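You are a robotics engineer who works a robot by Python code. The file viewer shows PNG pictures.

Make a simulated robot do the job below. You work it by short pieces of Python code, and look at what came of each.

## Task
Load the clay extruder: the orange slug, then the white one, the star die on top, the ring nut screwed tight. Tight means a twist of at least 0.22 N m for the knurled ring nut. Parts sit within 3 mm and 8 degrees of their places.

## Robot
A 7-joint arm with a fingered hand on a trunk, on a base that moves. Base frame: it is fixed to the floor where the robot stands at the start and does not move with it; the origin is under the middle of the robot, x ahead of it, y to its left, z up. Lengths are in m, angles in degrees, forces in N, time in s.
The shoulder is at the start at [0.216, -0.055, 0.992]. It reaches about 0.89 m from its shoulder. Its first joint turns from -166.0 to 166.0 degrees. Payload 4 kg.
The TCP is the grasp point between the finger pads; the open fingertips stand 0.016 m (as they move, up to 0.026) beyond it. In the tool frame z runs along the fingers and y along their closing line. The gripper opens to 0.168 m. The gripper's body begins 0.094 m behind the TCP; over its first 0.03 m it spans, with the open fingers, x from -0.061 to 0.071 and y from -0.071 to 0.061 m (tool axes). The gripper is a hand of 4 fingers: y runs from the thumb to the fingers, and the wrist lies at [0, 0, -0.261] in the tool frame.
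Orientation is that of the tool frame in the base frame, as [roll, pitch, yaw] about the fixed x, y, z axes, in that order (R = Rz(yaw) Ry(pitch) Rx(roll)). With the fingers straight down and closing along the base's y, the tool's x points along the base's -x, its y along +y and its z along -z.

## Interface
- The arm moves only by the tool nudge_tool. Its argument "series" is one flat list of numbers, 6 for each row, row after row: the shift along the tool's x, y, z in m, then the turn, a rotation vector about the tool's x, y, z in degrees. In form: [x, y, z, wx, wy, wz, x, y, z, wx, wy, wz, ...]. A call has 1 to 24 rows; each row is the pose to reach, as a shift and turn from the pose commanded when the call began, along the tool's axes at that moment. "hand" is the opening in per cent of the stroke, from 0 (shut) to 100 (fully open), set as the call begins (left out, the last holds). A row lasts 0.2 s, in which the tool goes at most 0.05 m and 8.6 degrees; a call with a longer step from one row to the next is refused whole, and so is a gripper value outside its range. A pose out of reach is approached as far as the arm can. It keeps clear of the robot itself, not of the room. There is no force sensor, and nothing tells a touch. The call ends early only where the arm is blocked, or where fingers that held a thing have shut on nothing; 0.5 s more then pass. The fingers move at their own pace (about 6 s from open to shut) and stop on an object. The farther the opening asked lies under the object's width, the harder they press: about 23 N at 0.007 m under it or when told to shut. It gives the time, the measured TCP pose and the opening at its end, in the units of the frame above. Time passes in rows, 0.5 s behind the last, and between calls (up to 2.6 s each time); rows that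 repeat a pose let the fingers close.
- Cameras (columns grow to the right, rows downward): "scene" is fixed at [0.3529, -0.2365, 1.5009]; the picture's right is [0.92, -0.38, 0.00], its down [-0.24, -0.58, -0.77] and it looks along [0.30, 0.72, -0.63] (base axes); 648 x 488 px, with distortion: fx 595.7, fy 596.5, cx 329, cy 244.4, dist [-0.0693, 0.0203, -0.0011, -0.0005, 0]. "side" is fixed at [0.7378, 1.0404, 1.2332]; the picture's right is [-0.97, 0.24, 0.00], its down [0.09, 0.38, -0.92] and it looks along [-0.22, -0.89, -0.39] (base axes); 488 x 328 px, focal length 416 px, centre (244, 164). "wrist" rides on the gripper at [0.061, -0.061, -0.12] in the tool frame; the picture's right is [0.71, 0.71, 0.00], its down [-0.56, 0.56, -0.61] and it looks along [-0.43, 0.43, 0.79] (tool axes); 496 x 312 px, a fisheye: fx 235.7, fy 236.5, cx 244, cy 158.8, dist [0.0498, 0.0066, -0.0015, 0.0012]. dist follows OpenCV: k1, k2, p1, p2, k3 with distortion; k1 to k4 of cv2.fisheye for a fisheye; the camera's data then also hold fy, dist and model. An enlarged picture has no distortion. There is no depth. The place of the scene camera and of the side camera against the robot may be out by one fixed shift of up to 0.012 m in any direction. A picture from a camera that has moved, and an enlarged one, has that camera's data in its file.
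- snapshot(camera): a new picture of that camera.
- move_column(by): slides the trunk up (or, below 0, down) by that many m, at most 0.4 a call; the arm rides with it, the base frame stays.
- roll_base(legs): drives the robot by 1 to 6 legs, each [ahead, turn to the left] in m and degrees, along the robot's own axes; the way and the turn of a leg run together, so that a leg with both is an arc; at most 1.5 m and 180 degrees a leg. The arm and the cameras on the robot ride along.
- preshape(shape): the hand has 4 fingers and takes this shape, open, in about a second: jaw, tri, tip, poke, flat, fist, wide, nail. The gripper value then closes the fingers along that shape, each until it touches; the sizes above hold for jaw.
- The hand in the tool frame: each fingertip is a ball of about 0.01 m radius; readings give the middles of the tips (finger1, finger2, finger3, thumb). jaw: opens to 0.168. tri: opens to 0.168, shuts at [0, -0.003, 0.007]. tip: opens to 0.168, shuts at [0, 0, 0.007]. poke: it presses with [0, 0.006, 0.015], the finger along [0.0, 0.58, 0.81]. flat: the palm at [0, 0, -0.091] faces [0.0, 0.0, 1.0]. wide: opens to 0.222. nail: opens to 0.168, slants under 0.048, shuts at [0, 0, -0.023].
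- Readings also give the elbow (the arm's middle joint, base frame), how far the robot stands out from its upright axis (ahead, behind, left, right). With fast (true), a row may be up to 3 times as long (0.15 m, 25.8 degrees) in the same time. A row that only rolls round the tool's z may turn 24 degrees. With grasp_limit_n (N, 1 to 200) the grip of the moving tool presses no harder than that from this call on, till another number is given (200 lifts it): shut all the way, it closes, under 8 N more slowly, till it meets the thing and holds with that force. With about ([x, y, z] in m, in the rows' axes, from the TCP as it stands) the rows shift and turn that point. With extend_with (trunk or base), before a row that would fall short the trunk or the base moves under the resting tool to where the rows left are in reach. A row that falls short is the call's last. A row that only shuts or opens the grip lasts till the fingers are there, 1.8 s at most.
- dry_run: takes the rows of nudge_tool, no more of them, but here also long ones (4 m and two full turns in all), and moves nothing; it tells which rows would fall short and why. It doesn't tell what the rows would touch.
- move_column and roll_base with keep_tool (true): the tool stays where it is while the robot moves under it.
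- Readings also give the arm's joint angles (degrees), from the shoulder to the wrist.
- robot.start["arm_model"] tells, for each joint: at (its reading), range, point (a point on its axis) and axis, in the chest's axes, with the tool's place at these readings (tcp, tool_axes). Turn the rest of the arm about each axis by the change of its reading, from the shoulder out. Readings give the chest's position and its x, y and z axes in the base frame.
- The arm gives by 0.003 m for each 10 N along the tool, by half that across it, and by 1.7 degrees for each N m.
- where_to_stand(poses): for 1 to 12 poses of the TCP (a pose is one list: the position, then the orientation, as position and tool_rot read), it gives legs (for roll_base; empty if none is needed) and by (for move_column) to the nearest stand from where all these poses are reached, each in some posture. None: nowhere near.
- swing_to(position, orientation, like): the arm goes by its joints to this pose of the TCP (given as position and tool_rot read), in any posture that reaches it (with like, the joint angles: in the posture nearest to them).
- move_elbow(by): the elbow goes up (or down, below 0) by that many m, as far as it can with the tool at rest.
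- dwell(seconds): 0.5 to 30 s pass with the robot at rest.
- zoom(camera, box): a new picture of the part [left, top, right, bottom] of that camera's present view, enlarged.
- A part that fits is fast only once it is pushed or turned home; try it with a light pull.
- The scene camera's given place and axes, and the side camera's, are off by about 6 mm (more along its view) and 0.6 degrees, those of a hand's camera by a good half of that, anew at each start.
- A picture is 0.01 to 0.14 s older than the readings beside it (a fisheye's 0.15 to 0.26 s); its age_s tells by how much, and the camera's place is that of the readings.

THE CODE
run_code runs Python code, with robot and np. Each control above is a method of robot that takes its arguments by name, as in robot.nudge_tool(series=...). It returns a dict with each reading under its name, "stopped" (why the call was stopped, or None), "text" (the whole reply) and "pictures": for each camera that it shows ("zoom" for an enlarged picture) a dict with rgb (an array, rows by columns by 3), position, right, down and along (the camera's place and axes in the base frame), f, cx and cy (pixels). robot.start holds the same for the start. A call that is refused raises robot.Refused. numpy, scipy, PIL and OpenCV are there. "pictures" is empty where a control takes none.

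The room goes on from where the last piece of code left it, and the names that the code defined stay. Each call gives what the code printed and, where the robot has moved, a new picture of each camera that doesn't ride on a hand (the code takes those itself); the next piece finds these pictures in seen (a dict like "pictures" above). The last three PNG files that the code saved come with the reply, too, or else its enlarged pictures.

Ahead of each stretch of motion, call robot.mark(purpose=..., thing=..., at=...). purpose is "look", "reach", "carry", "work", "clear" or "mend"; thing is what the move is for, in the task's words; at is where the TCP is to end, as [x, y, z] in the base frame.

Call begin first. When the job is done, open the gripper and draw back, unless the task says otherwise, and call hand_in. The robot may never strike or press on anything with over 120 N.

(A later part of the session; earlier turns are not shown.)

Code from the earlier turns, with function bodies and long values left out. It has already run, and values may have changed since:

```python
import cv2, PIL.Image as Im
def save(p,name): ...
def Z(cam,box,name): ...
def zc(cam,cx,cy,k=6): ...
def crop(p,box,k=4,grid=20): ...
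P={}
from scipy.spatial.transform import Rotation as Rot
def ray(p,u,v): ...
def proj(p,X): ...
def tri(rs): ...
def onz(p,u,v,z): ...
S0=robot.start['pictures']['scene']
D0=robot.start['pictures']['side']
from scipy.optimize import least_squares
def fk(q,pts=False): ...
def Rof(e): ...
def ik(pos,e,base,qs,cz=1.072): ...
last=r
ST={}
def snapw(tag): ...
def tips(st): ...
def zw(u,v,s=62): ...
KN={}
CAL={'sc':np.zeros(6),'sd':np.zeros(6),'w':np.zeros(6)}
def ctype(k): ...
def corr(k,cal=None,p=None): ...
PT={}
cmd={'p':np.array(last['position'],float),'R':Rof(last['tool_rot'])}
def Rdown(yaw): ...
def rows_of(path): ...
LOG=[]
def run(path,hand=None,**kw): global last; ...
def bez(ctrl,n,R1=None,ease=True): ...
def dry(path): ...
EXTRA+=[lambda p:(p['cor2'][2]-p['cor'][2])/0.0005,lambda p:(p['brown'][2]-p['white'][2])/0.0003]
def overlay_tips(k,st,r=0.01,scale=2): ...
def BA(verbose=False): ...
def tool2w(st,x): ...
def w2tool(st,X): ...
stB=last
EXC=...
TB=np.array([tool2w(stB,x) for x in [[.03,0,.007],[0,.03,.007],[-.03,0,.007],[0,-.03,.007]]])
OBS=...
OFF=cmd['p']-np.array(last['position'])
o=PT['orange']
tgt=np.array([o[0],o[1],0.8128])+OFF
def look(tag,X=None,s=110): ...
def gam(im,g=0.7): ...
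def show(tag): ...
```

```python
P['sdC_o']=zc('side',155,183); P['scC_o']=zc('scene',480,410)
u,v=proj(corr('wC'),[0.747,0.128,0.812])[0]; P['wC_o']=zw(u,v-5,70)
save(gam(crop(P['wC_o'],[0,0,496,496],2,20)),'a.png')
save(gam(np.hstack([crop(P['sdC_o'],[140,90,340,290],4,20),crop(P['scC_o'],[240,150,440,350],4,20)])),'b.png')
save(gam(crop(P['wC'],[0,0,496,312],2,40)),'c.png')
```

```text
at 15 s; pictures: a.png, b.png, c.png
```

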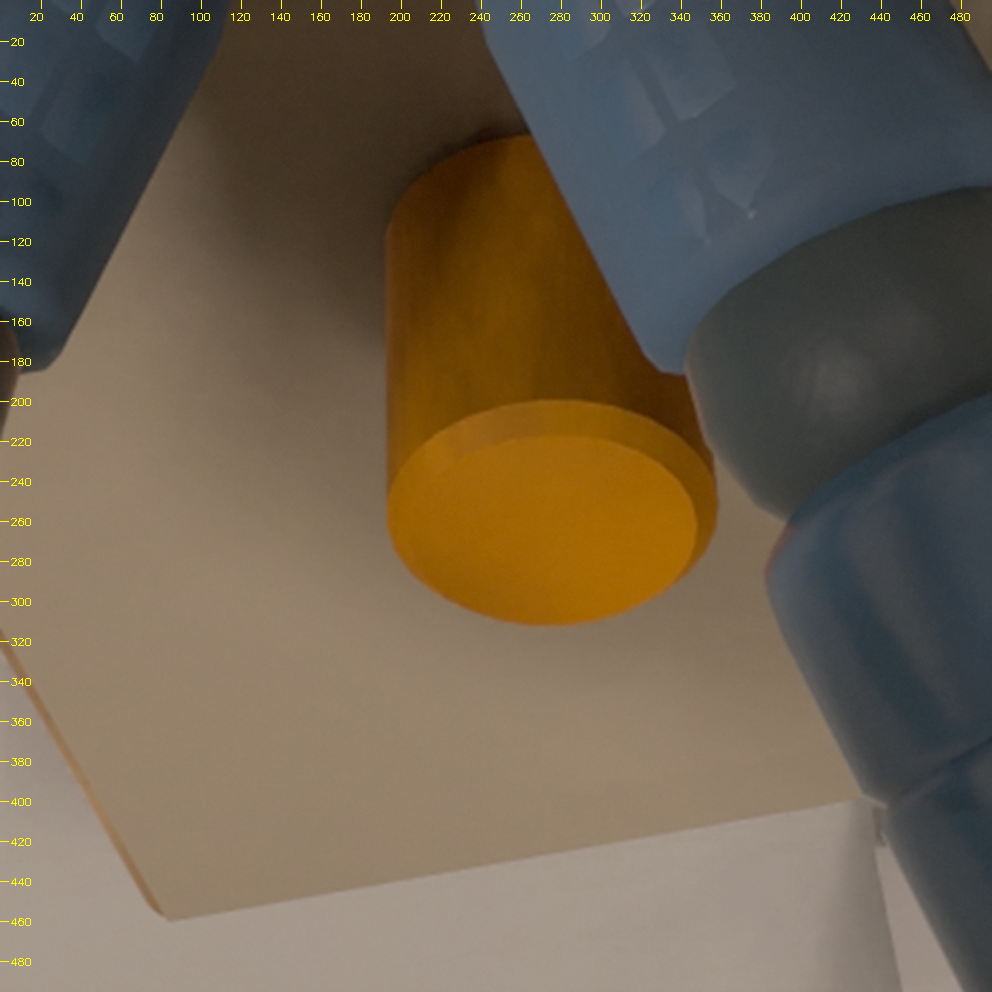

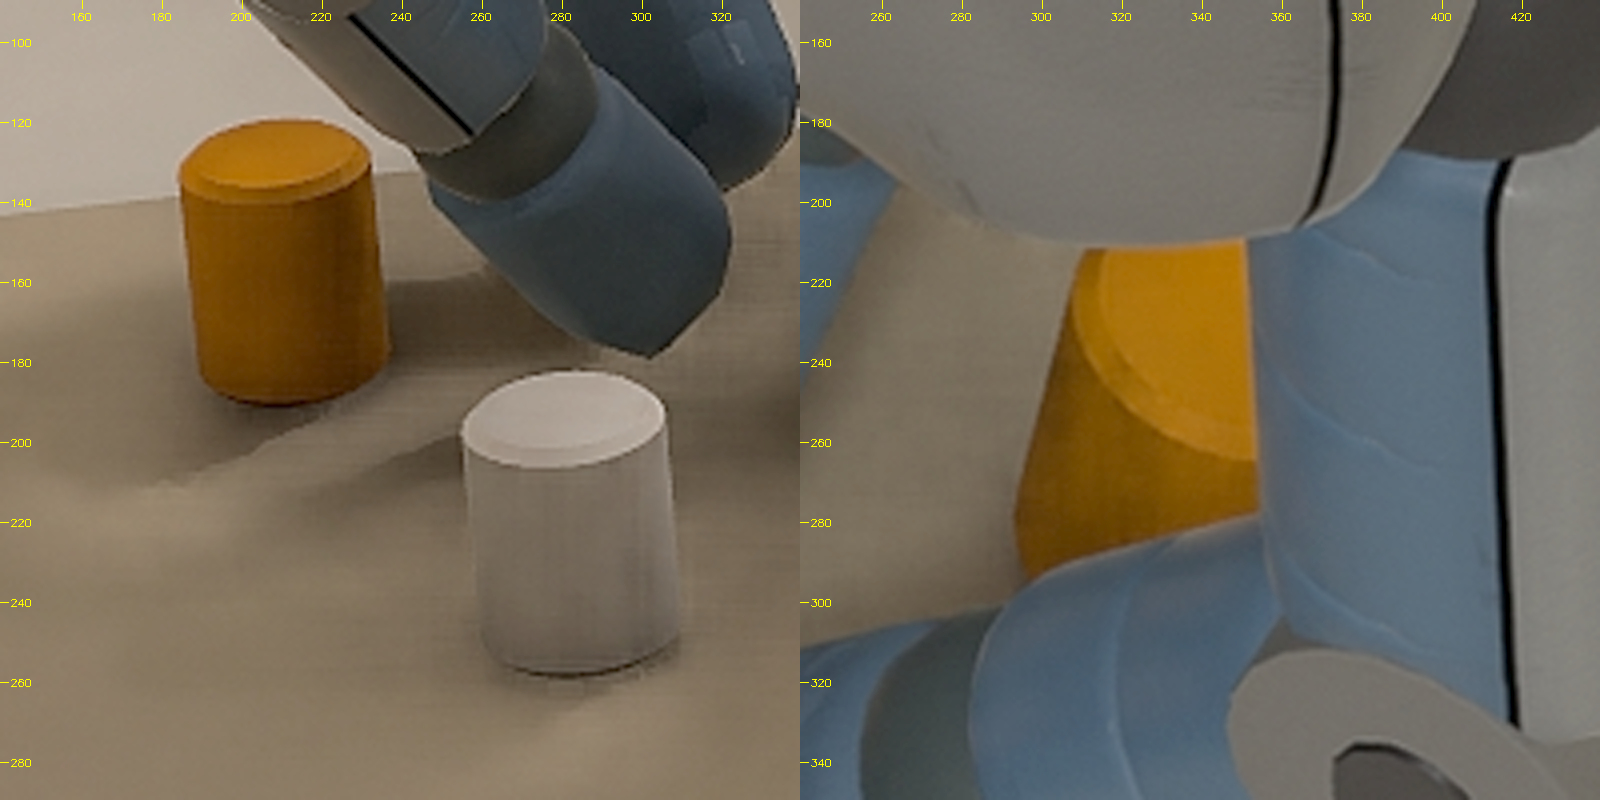

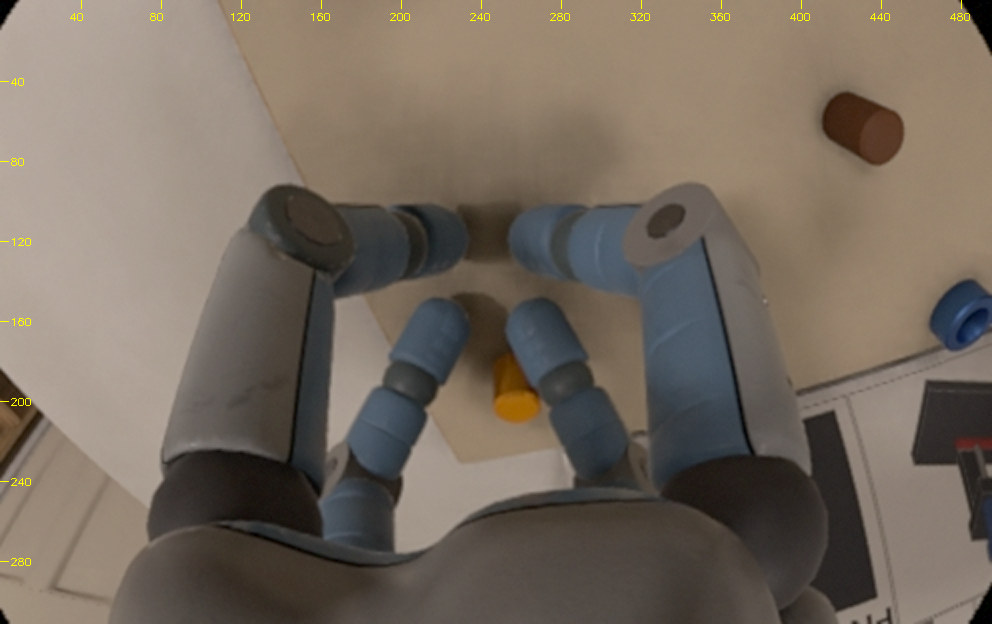

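```python
OBS+=[('orange2','wC_o',277,264.3),('orange2','sdC_o',208.5,127.5),('cor2','wC_o',84,459.5)]
EXTRA+=[lambda p:(p['orange2'][2]-p['white'][2])/0.0003]
stC=last
EXC+=[lambda pt,cal:(proj(corr('wC_z',cal),[tool2w(stC,[.0115,-.0115,.007]),tool2w(stC,[-.0115,.0115,.007])])[:,0]-[231.3,231.3])/1.3]
BA()
print(onz(corr('sdC_o'),280.5,192,PT['white'][2]))
print(w2tool(last,PT['orange2']))
# how the wrist camera's given pose relates to the readings
for t in ['wA','wB','wC']:
    st=ST[t]; print(w2tool(st,P[t]['position']), Rof(st['tool_rot']).T@P[t]['along'])
```

```text
cor wA_cor [-0.73  0.17]
   tA3 scA_f [0.31 0.01]
   orange wB_or [-0.69  0.3 ]
   cor2 wB_cor [-0.17  0.32]
   tB1 scB_f [ 0.31 -0.03]
   cor2 wC_o [ 0.17 -0.65]
  exc [-5.792  -5.9308]
  exc [6.7942 5.6027]
cost 90.50404097115586
sc [ 7.1  6.9 21.4] [0.36 0.29 0.19]
sd [-0.4 11.8 -7.4] [ 0.16 -0.01 -0.11]
w [ 2.3 -0.6  1.5] [-0.29 -0.11 -0.22]
bar [0.6214 0.4942 0.9779] 
brown [0.6659 0.2696 0.8126] 
cor [0.5206 0.58   0.7884] 
cor2 [0.808  0.0896 0.7885] 
die [0.7531 0.5099 0.7902] 
nut [0.775  0.3637 0.8036] 
orange [0.6918 0.1365 0.8128] 
orange2 [0.7457 0.1333 0.8127] 
white [0.7214 0.1976 0.8126] 
[0.7216 0.1978 0.8126]
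[-0.0291  0.0437 -0.    ]
[ 0.0622 -0.0635 -0.1211] [-0.4353  0.4351  0.7882]
[ 0.0614 -0.0626 -0.119 ] [-0.4367  0.4348  0.7875]
[ 0.0602 -0.0647 -0.1211] [-0.4356  0.4348  0.7881]
at 15 s; pictures: none, as the robot has not moved
```

```python
CAMP=np.array([0.061,-0.061,-0.12])
al=np.array([-0.4355,0.4349,0.788]);al/=np.linalg.norm(al); ri=np.array([1,1,0])/2**.5; ri=ri-al*(ri@al);ri/=np.linalg.norm(ri)
CAMR=np.stack([ri,np.cross(al,ri),al],1)
SP={}   # station -> prior pos, R, delta
def station(tag,st,c):
    p=P['w'+tag]; Rc=np.stack([p['right'],p['down'],p['along']],1); U,_,Vt=np.linalg.svd(Rc); R1=U@Vt@CAMR.T
    R=Rot.from_matrix([R1,Rof(st['tool_rot'])]).mean().as_matrix()
    pc=np.array(p['position'])-R@CAMP; pr=np.array(st['position'])
    print(tag,'read-cmd',((pr-c)*1000).round(1),'cam-cmd',((pc-c)*1000).round(1),'rot',Rot.from_matrix(R).as_euler('xyz',degrees=True).round(2))
    SP[tag]={'p0':0.4*np.array(c)+0.35*pr+0.25*pc,'R':R,'d':np.zeros(3),'cmd':np.array(c)}
station('A',ST['wA'],np.array(ST['wA']['position'])); station('B',stB,LOG[0][0]); station('C',stC,LOG[1][0])
def stag(k): return k[1:].split('_')[0]
def TP(tag,cal=None): return SP[tag]['p0']+(cal['d'].get(tag,SP[tag]['d']) if cal and 'd' in cal else SP[tag]['d'])
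def t2w(tag,x,cal=None): return TP(tag,cal)+SP[tag]['R']@np.array(x)
def w2t(tag,X): return SP[tag]['R'].T@(np.array(X)-TP(tag))
def corr(k,cal=None):
    p=dict(P[k]); c=(cal or CAL)[ctype(k)]
    if k[0]=='w':
        t=stag(k); R=SP[t]['R']@CAMR; pos=t2w(t,CAMP,cal)
    else:
        R=np.stack([p['right'],p['down'],p['along']],1); U,_,Vt=np.linalg.svd(R); R=U@Vt; pos=np.array(p['position'])
    p['position']=pos+R@c[:3]; R=R@Rot.from_rotvec(c[3:]).as_matrix()
    p['right'],p['down'],p['along']=R.T
    return p
# tool-fixed points
KT={}
for i in range(4):
    KT['tA%d'%i]=('A',[[.093,0,.007],[0,.093,.007],[-.093,0,.007],[0,-.093,.007]][i],np.array([.0015,.0015,.003]))
    KT['tB%d'%i]=('B',[[.03,0,.007],[0,.03,.007],[-.03,0,.007],[0,-.03,.007]][i],np.array([.0008,.0008,.002]))
EXC=[lambda pt,cal:(proj(corr('wB_f',cal),[t2w('B',[.015,-.015,.007],cal),t2w('B',[-.015,.015,.007],cal)])[:,0]-[248.75,249.25])/1.0,
lambda pt,cal:(proj(corr('wC_z',cal),[t2w('C',[.0115,-.0115,.007],cal),t2w('C',[-.0115,.0115,.007],cal)])[:,0]-[231.3,231.3])/1.3]
def BA(verbose=False):
    names=sorted({o[0] for o in OBS}); sts=list(SP)
    for n in names:
        if n not in PT:
            PT[n]=t2w(KT[n][0],KT[n][1]) if n in KT else tri([ray(corr(k),u,v) for m,k,u,v in OBS if m==n])[0]
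    x0=np.r_[CAL['sc'],CAL['sd'],CAL['w'],np.concatenate([PT[n] for n in names]),np.concatenate([SP[s]['d'] for s in sts])]
    N=18+3*len(names)
    def un(x): return {'sc':x[:6],'sd':x[6:12],'w':x[12:18],'d':{s:x[N+3*i:N+3*i+3] for i,s in enumerate(sts)}},{n:x[18+3*i:21+3*i] for i,n in enumerate(names)}
    def f(x,show=False):
        cal,pt=un(x);res=[];C={}
        for n,k,u,v in OBS:
            if k not in C: C[k]=corr(k,cal)
            p=C[k]; e=(proj(p,pt[n])[0]-[u,v])*((pt[n]-p['position'])@p['along'])/p['f']
            if show and np.linalg.norm(e)>0.0003: print('  ',n,k,(e*1000).round(2))
            res+=list(e/(max(0.00015,0.001*np.linalg.norm(pt[n]-p['position'])) if k[0]=='w' else 0.0002))
        for n in names:
            if n in KT:
                e=pt[n]-t2w(KT[n][0],KT[n][1],cal); res+=list(e/KT[n][2])
                if show and verbose: print('  ',n,(e*1000).round(1))
        for c,(a,b) in {'sc':(0.01,0.5),'sd':(0.01,0.5),'w':(0.003,0.3)}.items():
            res+=list(cal[c][:3]/a)+list(np.degrees(cal[c][3:])/b)
        for s in sts: res+=list(cal['d'][s]/0.0006)
        for g in EXTRA: res+=list(np.atleast_1d(g(pt)))
        for g in EXC:
            res+=list(np.atleast_1d(g(pt,cal)))
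            if show: print('  exc',g(pt,cal))
        return np.array(res)
    r=least_squares(f,x0,x_scale=0.001)
    cal,pt=un(r.x); f(r.x,True); PT.update(pt)
    for c in ['sc','sd','w']: CAL[c]=cal[c]; print(c,(CAL[c][:3]*1000).round(1),np.degrees(CAL[c][3:]).round(2))
    for s in sts: SP[s]['d']=cal['d'][s]; print(s,'d',(SP[s]['d']*1000).round(2),'true-cmd',((TP(s)-SP[s]['cmd'])*1000).round(2))
    print('cost',r.cost)
    for n in names:
        if n not in KT: print(n,PT[n])
BA(True)
```

```text
A read-cmd [0. 0. 0.] cam-cmd [-1.3 -2.5  1.1] rot [-179.99    0.01  179.03]
B read-cmd [-0.7 -1.5 -0.2] cam-cmd [-2.4 -2.1 -1.2] rot [-179.69   -0.15  119.21]
C read-cmd [0.8 0.  0. ] cam-cmd [-2.  -2.5  1.1] rot [-179.69   -0.2   119.21]
   cor wA_cor [-0.31  0.3 ]
   tA0 [-1.2  0.8  1.7]
   tA1 [-0.5  0.2  1.1]
   tA2 [ 0.4 -0.8  1.2]
   tA3 [-0.6 -1.5  0.6]
   tB0 [-0.2 -0.   0.3]
   tB1 [0.4 0.8 0. ]
   tB2 [ 0.4 -0.3 -0.5]
  exc [ 0.1    -0.6771]
  exc [0.4776 0.265 ]
sc [ 5.3  6.8 22.7] [0.36 0.44 0.24]
sd [-2.3 10.4 -6.6] [ 0.06  0.1  -0.03]
w [ 0.3 -1.2  1.4] [-0.22 -0.14 -0.17]
A d [-0.02 -0.08  0.03] true-cmd [-0.33 -0.7   0.31]
B d [-0.16  0.24 -0.05] true-cmd [-1.01 -0.82 -0.42]
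C d [ 0.12 -0.22  0.11] true-cmd [-0.09 -0.84  0.38]
cost 20.171338493679634
bar [0.6219 0.4935 0.9781]
brown [0.6662 0.2696 0.8126]
cor [0.5217 0.5795 0.7885]
cor2 [0.8077 0.0895 0.7885]
die [0.7538 0.509  0.7904]
nut [0.7753 0.3632 0.8039]
orange [0.6917 0.1367 0.8128]
orange2 [0.7455 0.1332 0.8126]
white [0.7214 0.1975 0.8127]
at 15 s; pictures: none, as the robot has not moved
```

```python
OFF=np.array([0.0004,0.0008,0.0])
def chain(*segs):
    # segs: (ctrl points, n rows, R or None, ease)
    sv=(cmd['p'].copy(),cmd['R'].copy()); out=[]
    for s in segs:
        out+=bez(*s); cmd['p'],cmd['R']=out[-1]
    cmd['p'],cmd['R']=sv
    return out
# tilt compensation: the tool reads a steady 0.3 deg off its command
RB=Rdown(119).T@SP['C']['R']
def Rc(yaw): return Rdown(yaw)@RB.T
o=PT['orange2']+OFF; c=cmd['p']
path=chain(([[c[0],c[1],0.868],[c[0],c[1],0.868],[o[0],o[1],0.868],[o[0],o[1],0.868],[o[0],o[1],0.842]],9,Rc(145),True),([[o[0],o[1],0.8135]],5,None,False))
print(np.array([p for p,R in path]))
robot.mark(purpose='mend',thing='orange slug',at=[o[0],o[1],0.8135])
r=run(path,hand=23)
def look(tag,X=None,s=110):
    snapw('w'+tag); station(tag,last,cmd['p'].copy()); ST[tag]=last
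    X=t2w(tag,[0,0,0.01]) if X is None else X
    u,v=proj(corr('w'+tag),X)[0]; P['w%s_z'%tag]=zw(u,v,s)
    u,v=proj(corr('sc0'),X)[0]; P['sc%s_z'%tag]=zc('scene',u,v)
    u,v=proj(corr('sd0'),X)[0]; P['sd%s_z'%tag]=zc('side',u,v)
look('D'); show('D')
```

```text
[[0.6926 0.1373 0.8189]
 [0.6927 0.1373 0.8296]
 [0.694  0.1372 0.8437]
 [0.7007 0.1368 0.8581]
 [0.7157 0.1359 0.865 ]
 [0.7318 0.1349 0.865 ]
 [0.7436 0.1342 0.8583]
 [0.7458 0.134  0.8479]
 [0.7459 0.134  0.842 ]
 [0.7459 0.134  0.8363]
 [0.7459 0.134  0.8306]
 [0.7459 0.134  0.8249]
 [0.7459 0.134  0.8192]
 [0.7459 0.134  0.8135]]
stopped None t 17.9 pos [0.7457, 0.1347, 0.8139] cmd [0.7459 0.134  0.8135] rot [179.9, 0.0, 144.6] open 0.0391
  q [54.9, -50.0, 39.5, 95.1, -0.1, 45.3, -60.4] tips [[0.0275, 0.0001, 0.0058], [0.0001, 0.0283, 0.0063], [-0.0275, -0.0001, 0.0062], [-0.0004, -0.0276, 0.0067]] chest [0.1719, 0.3167, 1.0727]
D read-cmd [-0.2  0.7  0.4] cam-cmd [-0.8 -0.8  0.5] rot [179.92  -0.03 144.63]
at 18 s; pictures: scene, side, a.png, b.png, c.png
```

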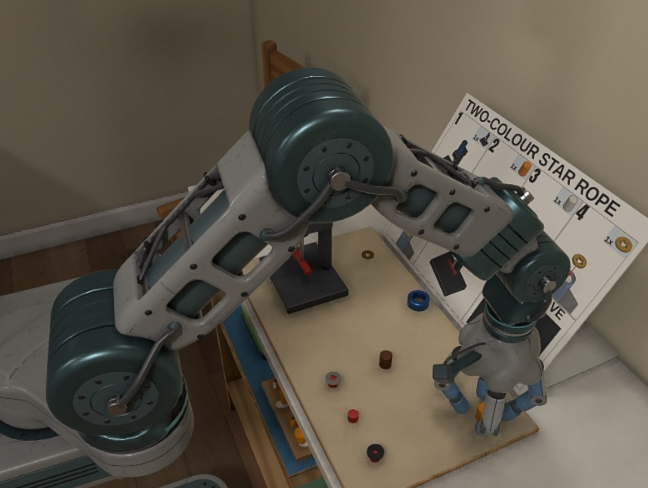

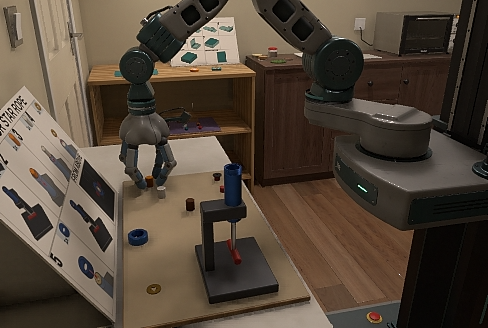

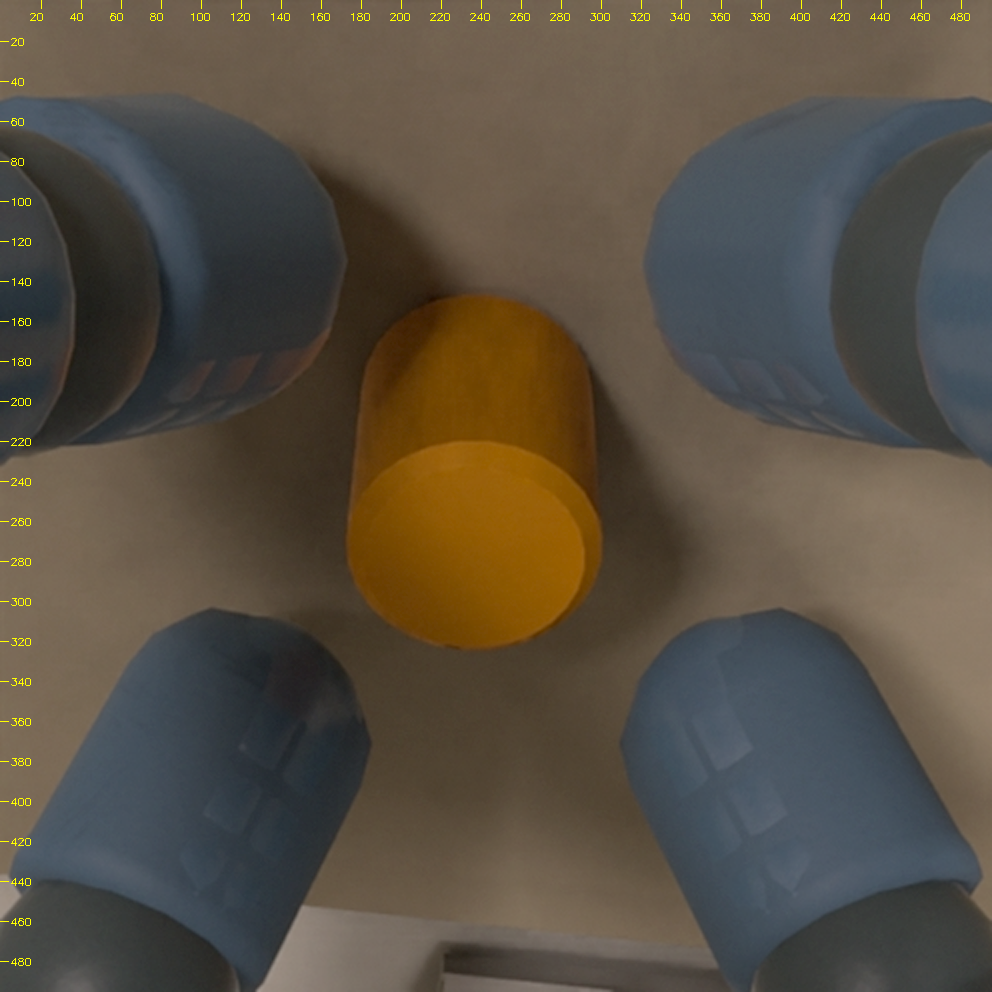

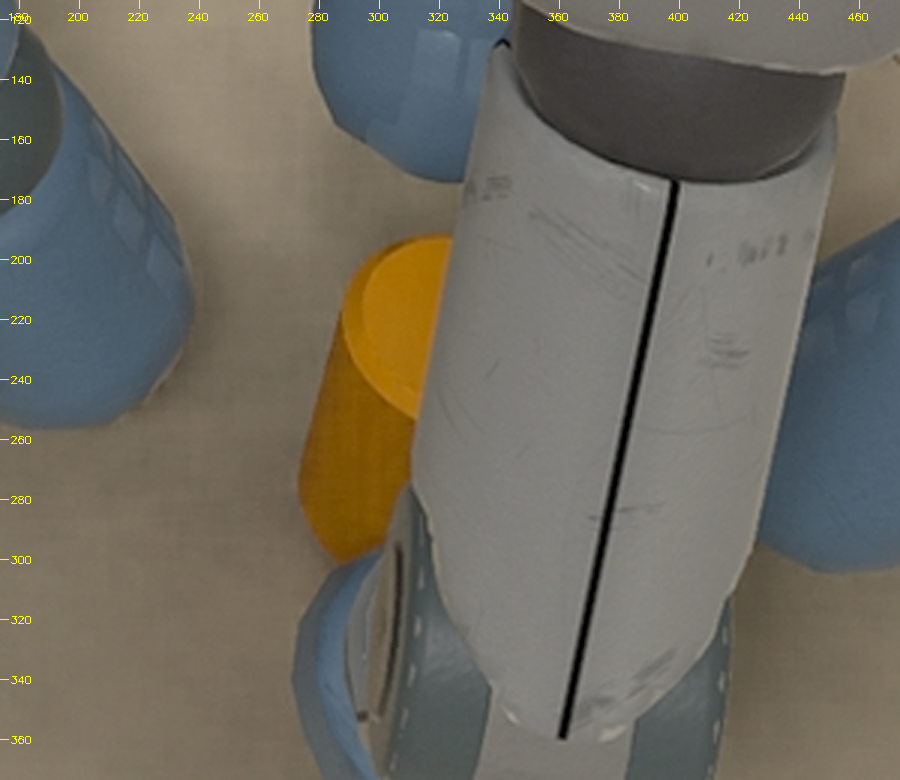

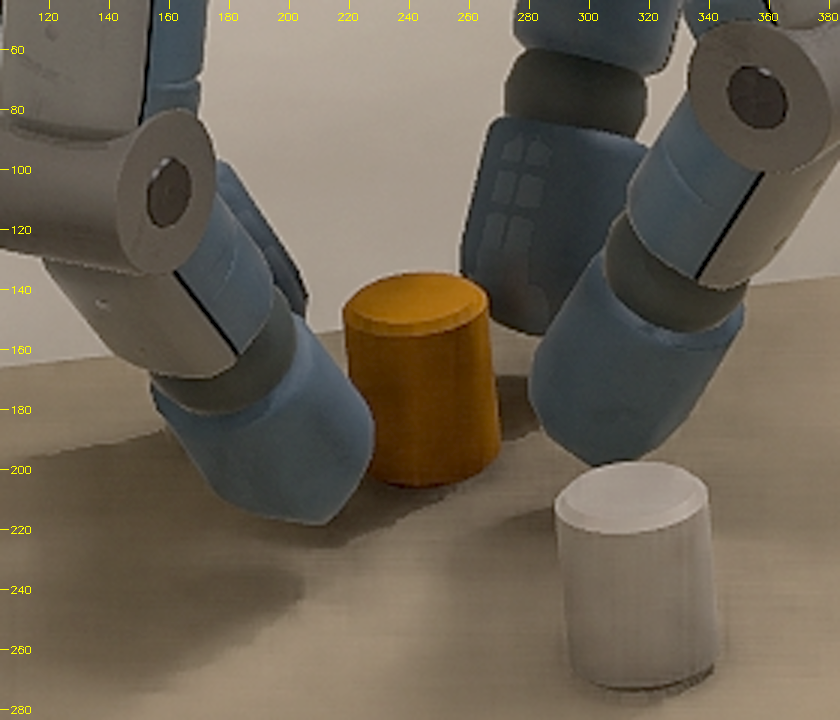

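```python
OBS+=[('orange2','wD_z',237,278.5),('orange2','sdD_z',242.3,143)]
EXC+=[lambda pt,cal:(proj(corr('wD_z',cal),[t2w('D',[.014,-.014,.007],cal),t2w('D',[-.014,.014,.007],cal)])[:,0]-[247.3,247.5])/1.3]
BA()
print(w2t('D',PT['orange2']), PT['orange2']-TP('D'))
def ov_tips(k,tag,rad,z=0.007,r=0.01,scale=2):
    st={'position':TP(tag),'tool_rot':Rot.from_matrix(SP[tag]['R']).as_euler('xyz',degrees=True),'fingertips':[[rad,0,z],[0,rad,z],[-rad,0,z],[0,-rad,z]]}
    return overlay_tips(k,st,r,scale)
save(ov_tips('sdD_z','D',0.0283,0.0065,scale=3),'a.png');save(ov_tips('wD_z','D',0.0283,0.0065),'b.png')
```

```text
cor wA_cor [-0.32  0.31]
  exc [ 0.0469 -0.5945]
  exc [0.4427 0.3343]
  exc [ 0.1477 -0.1383]
sc [ 4.9  6.9 22.5] [0.36 0.47 0.27]
sd [-2.8 10.5 -6.7] [ 0.06  0.14 -0.01]
w [ 0.4 -1.1  1.4] [-0.21 -0.17 -0.15]
A d [ 0.   -0.09 -0.01] true-cmd [-0.31 -0.71  0.26]
B d [-0.37  0.04 -0.17] true-cmd [-1.22 -1.01 -0.54]
C d [-0.11 -0.46 -0.07] true-cmd [-0.32 -1.08  0.19]
D d [0.43 0.44 0.35] true-cmd [0.16 0.46 0.6 ]
cost 21.628969889607667
bar [0.622  0.4934 0.978 ]
brown [0.6662 0.2694 0.8125]
cor [0.5218 0.5795 0.7884]
cor2 [0.8076 0.0891 0.7884]
die [0.754  0.5089 0.7903]
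nut [0.7754 0.363  0.8037]
orange [0.6916 0.1365 0.8127]
orange2 [0.7454 0.1329 0.8124]
white [0.7213 0.1973 0.8125]
[-0.0004 -0.0017  0.0017] [-0.0007 -0.0016 -0.0017]
at 18 s; pictures: a.png, b.png
```

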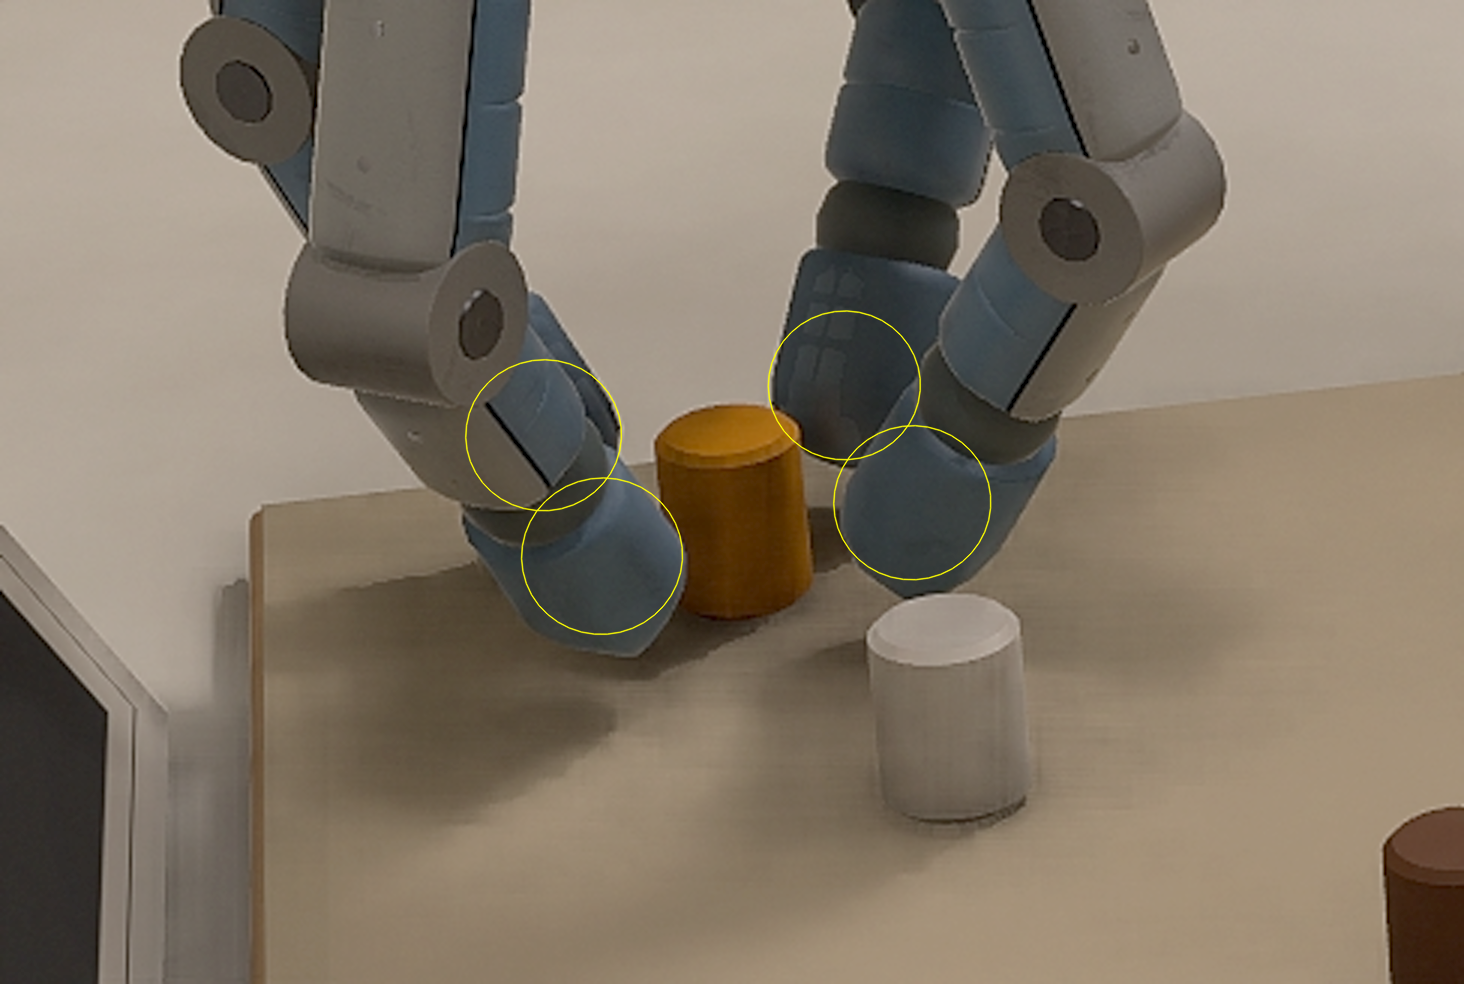

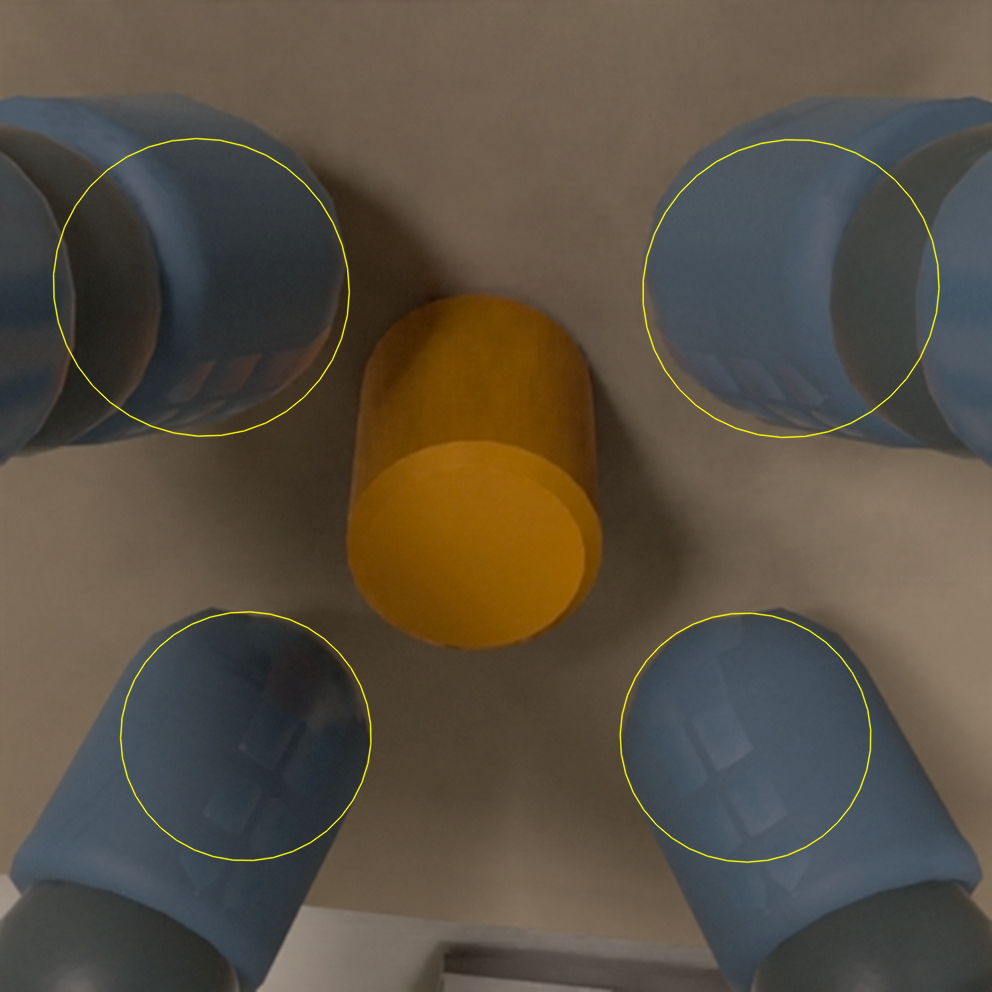

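```python
robot.mark(purpose='reach',thing='orange slug',at=list(PT['orange2']))
t=cmd['p']+PT['orange2']-TP('D')
r=run([(t,cmd['R']),(t,cmd['R'])],hand=0,grasp_limit_n=6)
look('E'); show('E')
```

```text
stopped None t 18.7 pos [0.745, 0.1319, 0.8127] cmd [0.7452 0.1324 0.8118] rot [-180.0, 0.1, 144.4] open 0.0212
  q [55.1, -49.9, 39.7, 95.2, -0.1, 45.0, -60.6] tips [[0.0208, 0.0005, 0.0059], [0.0006, 0.022, 0.0064], [-0.0207, -0.0005, 0.0064], [0.0006, -0.0183, 0.0077]] chest [0.1719, 0.3166, 1.0726]
E read-cmd [-0.2 -0.5  0.9] cam-cmd [-1.6 -1.5  0. ] rot [179.95   0.06 144.49]
at 19 s; pictures: scene, side, a.png, b.png, c.png
```

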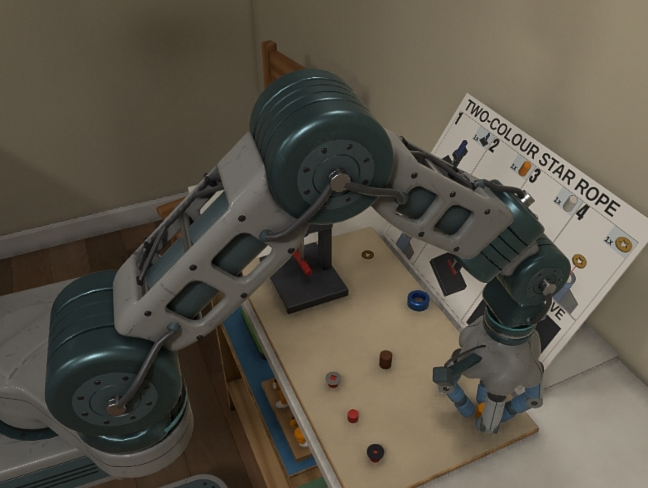

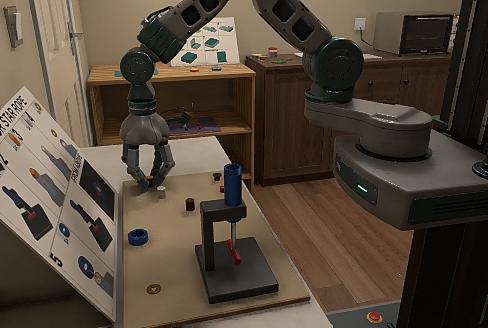

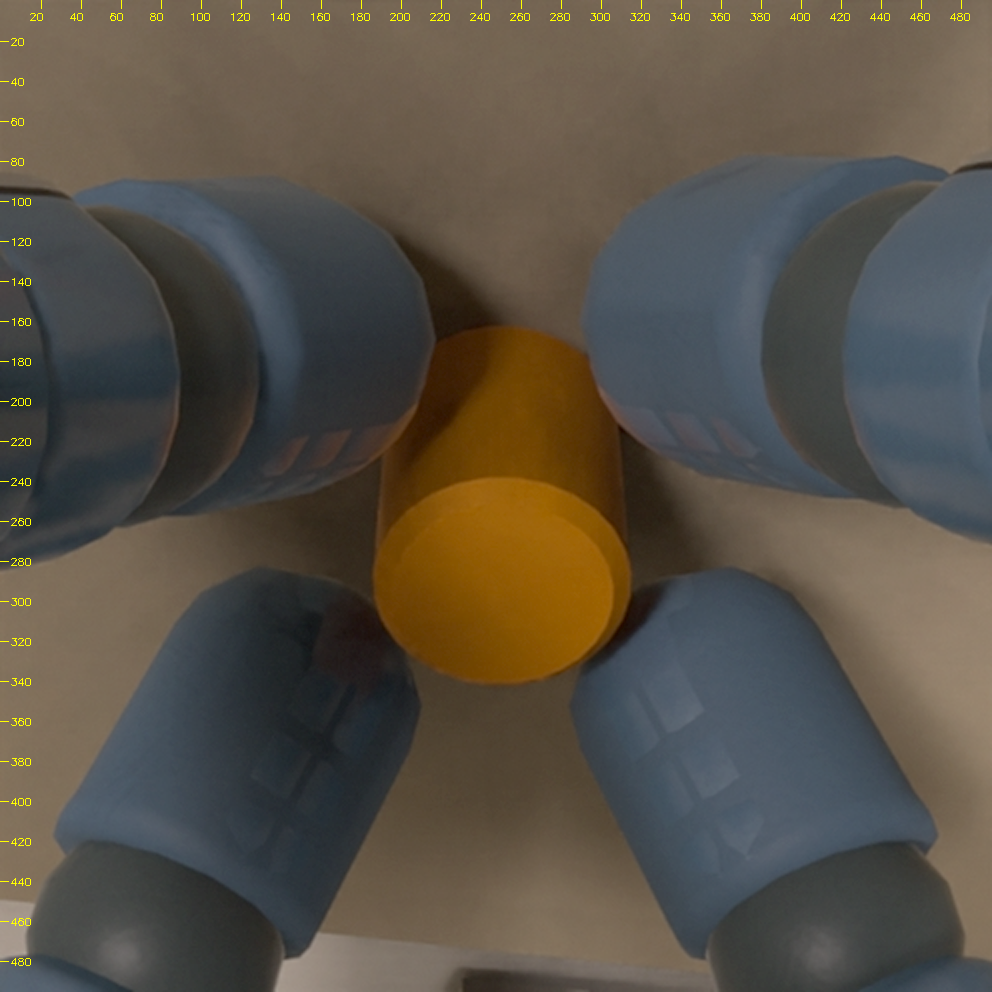

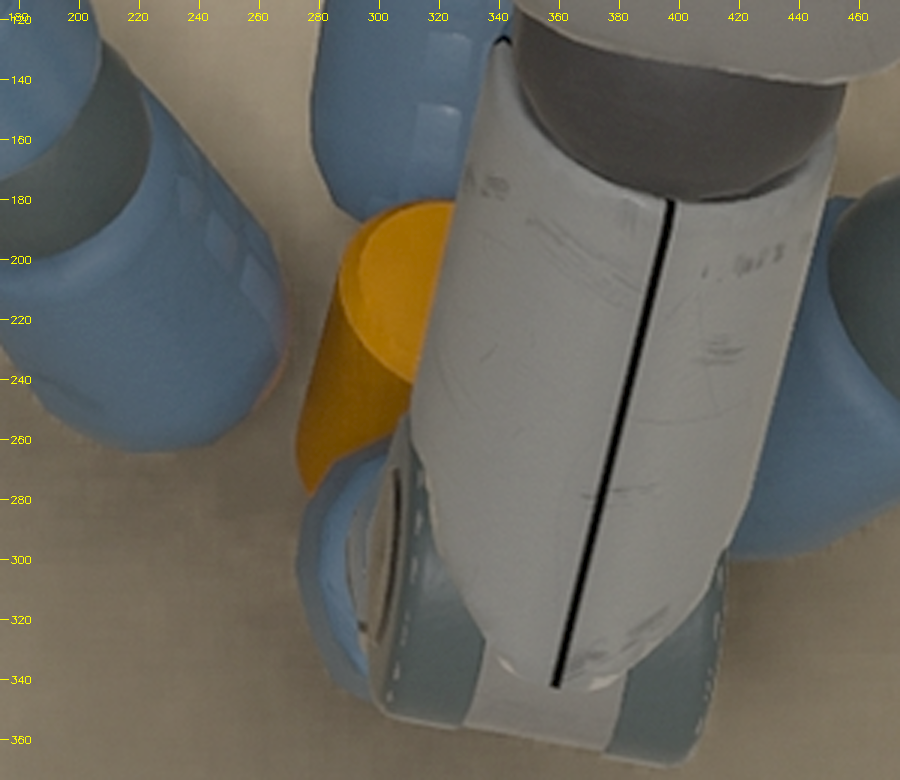

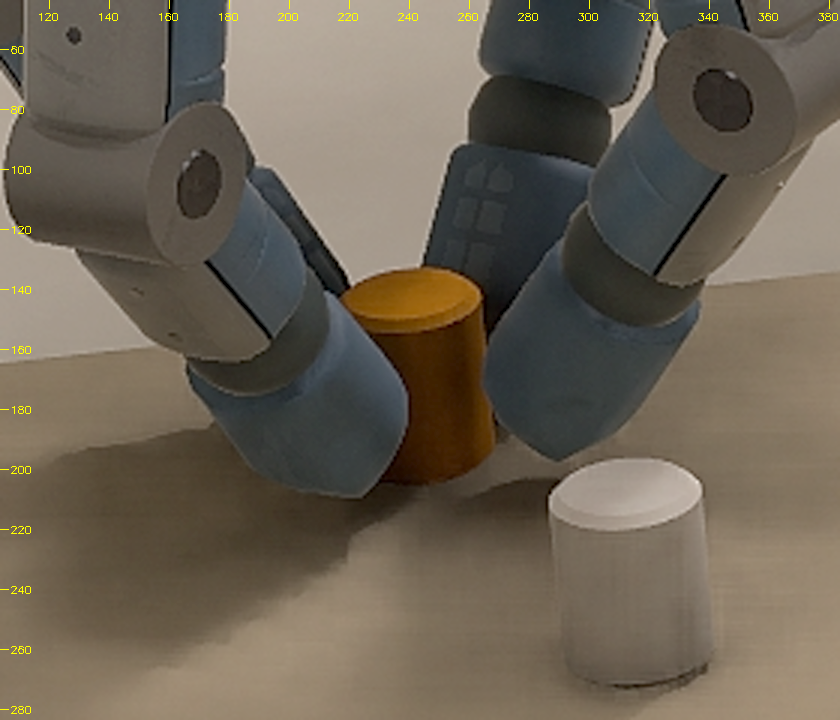

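```python
last=robot.dwell(seconds=0.5); print(last['clock'],last['opening'],last['fingertips'])
look('E'); show('E')
```

```text
19.3 0.0127 [[0.0172, 0.0006, 0.0069], [-0.0007, 0.0194, 0.0072], [-0.0162, 0.0004, 0.0068], [-0.0007, -0.0154, 0.0069]]
E read-cmd [-0.2 -0.6  1.4] cam-cmd [-1.7 -1.6  0.4] rot [179.94   0.06 144.49]
at 19 s; pictures: scene, side, a.png, b.png, c.png
```

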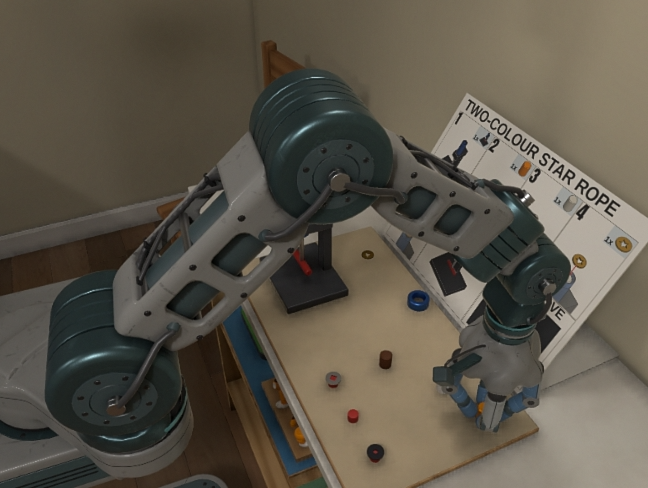

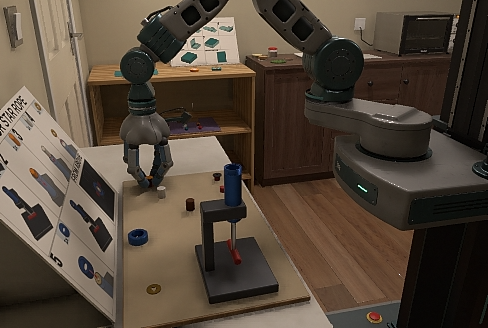

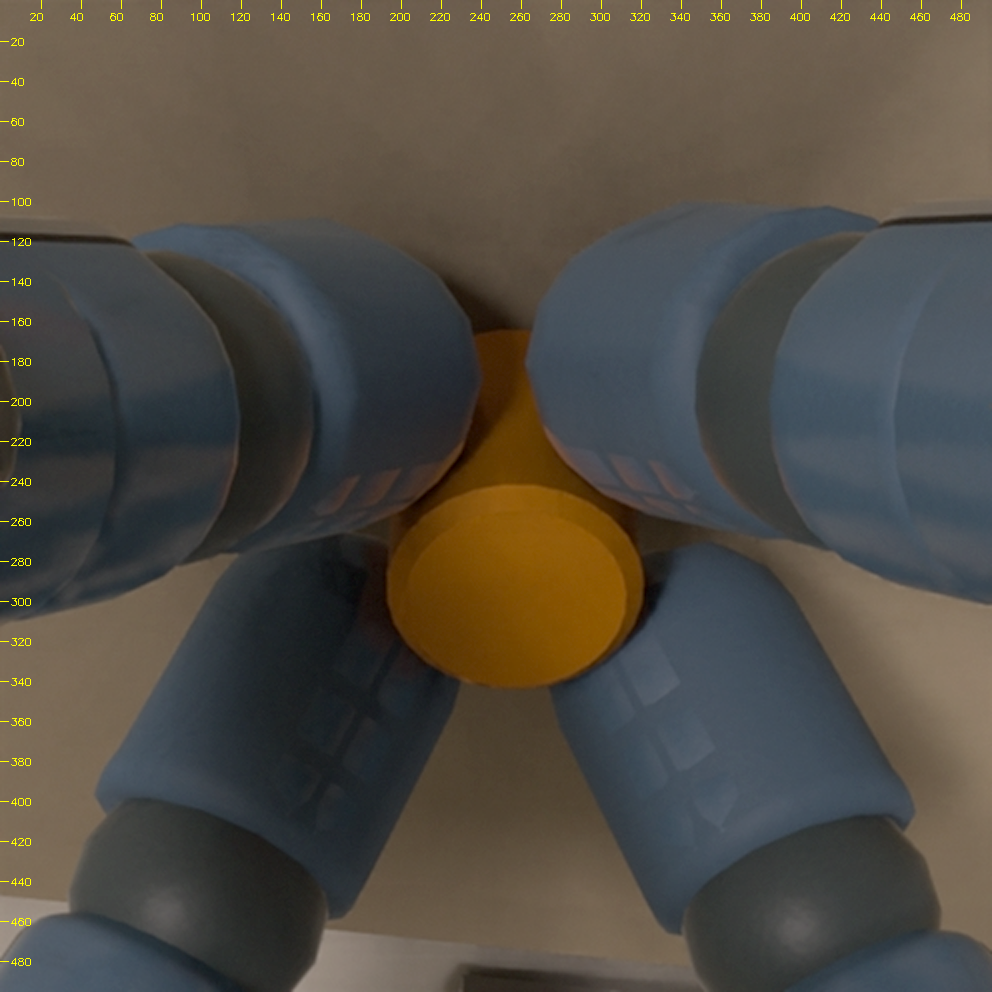

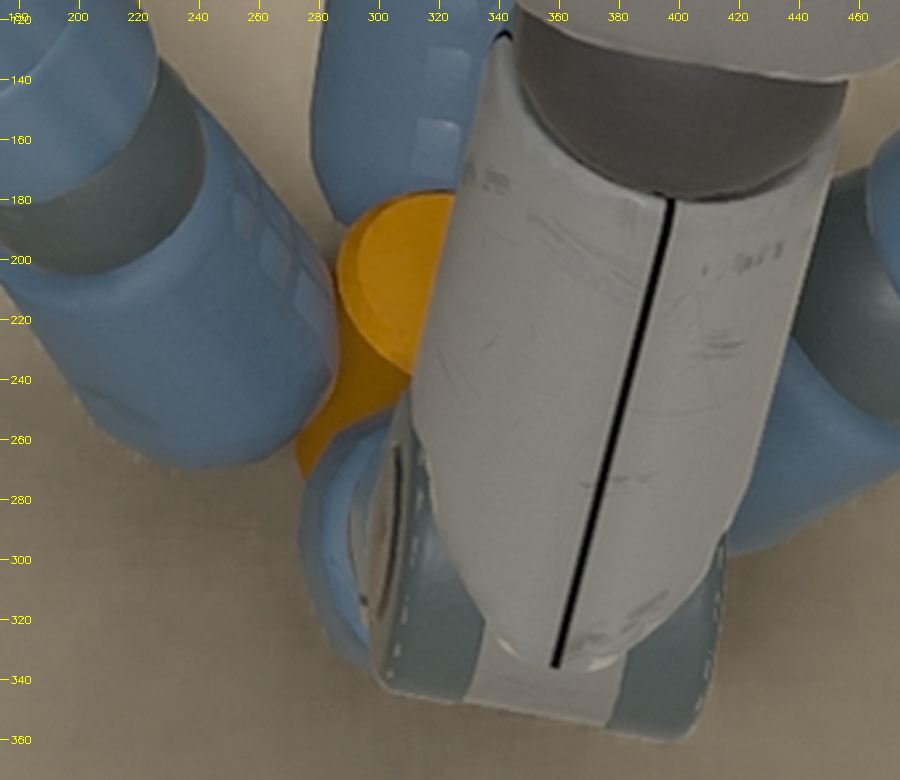

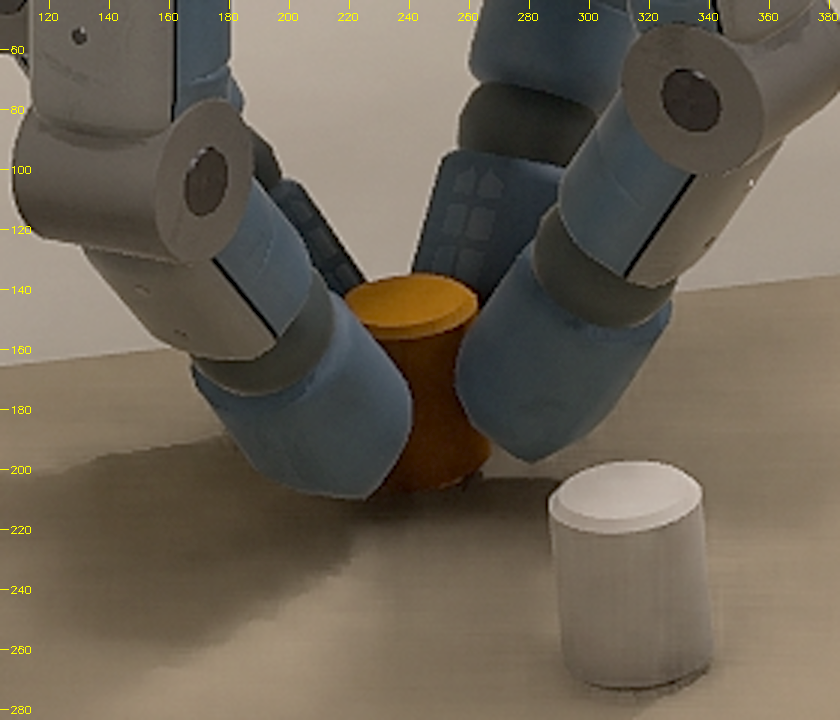

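```python
b=PT['bar']; c=cmd['p']
hov=np.array([b[0],b[1],1.014])+OFF-Rdown(119)@[0.0003,0.0012,0]
path=bez([[c[0],c[1],0.98],[0.70,0.25,1.07],[hov[0],hov[1],1.09],hov],20,Rc(119))
print(np.array([p for p,R in path])[-8:]); dry(path)
robot.mark(purpose='carry',thing='orange slug',at=[b[0],b[1],0.998])
r=run(path)
look('F',X=b+[0,0,0.012]); show('F')
```

```text
[[0.6656 0.36   1.0521]
 [0.6552 0.391  1.0555]
 [0.6456 0.4201 1.0557]
 [0.637  0.4461 1.0526]
 [0.6298 0.4679 1.0459]
 [0.6246 0.4839 1.0356]
 [0.622  0.4918 1.0234]
 [0.6215 0.4934 1.014 ]]
every row is in reach
fingertips at the last pose, as now bent (base frame): [[0.613, 0.508, 1.008], [0.638, 0.502, 1.008], [0.629, 0.478, 1.008], [0.608, 0.486, 1.008]]
stopped None t 23.9 pos [0.6206, 0.4947, 1.0136] cmd [0.6215 0.4934 1.014 ] rot [179.5, -0.1, 119.0] open 0.0128
  q [22.9, -70.1, 4.4, 103.5, 0.3, 71.6, 17.0] tips [[0.016, 0.0002, 0.0062], [0.0, 0.0175, 0.0075], [-0.0167, 0.0003, 0.0052], [0.0001, -0.0143, 0.0071]] chest [0.1719, 0.3167, 1.0728]
F read-cmd [-0.9  1.3 -0.4] cam-cmd [-3.6 -0.3  1.3] rot [179.56  -0.04 118.99]
at 24 s; pictures: scene, side, a.png, b.png, c.png
```

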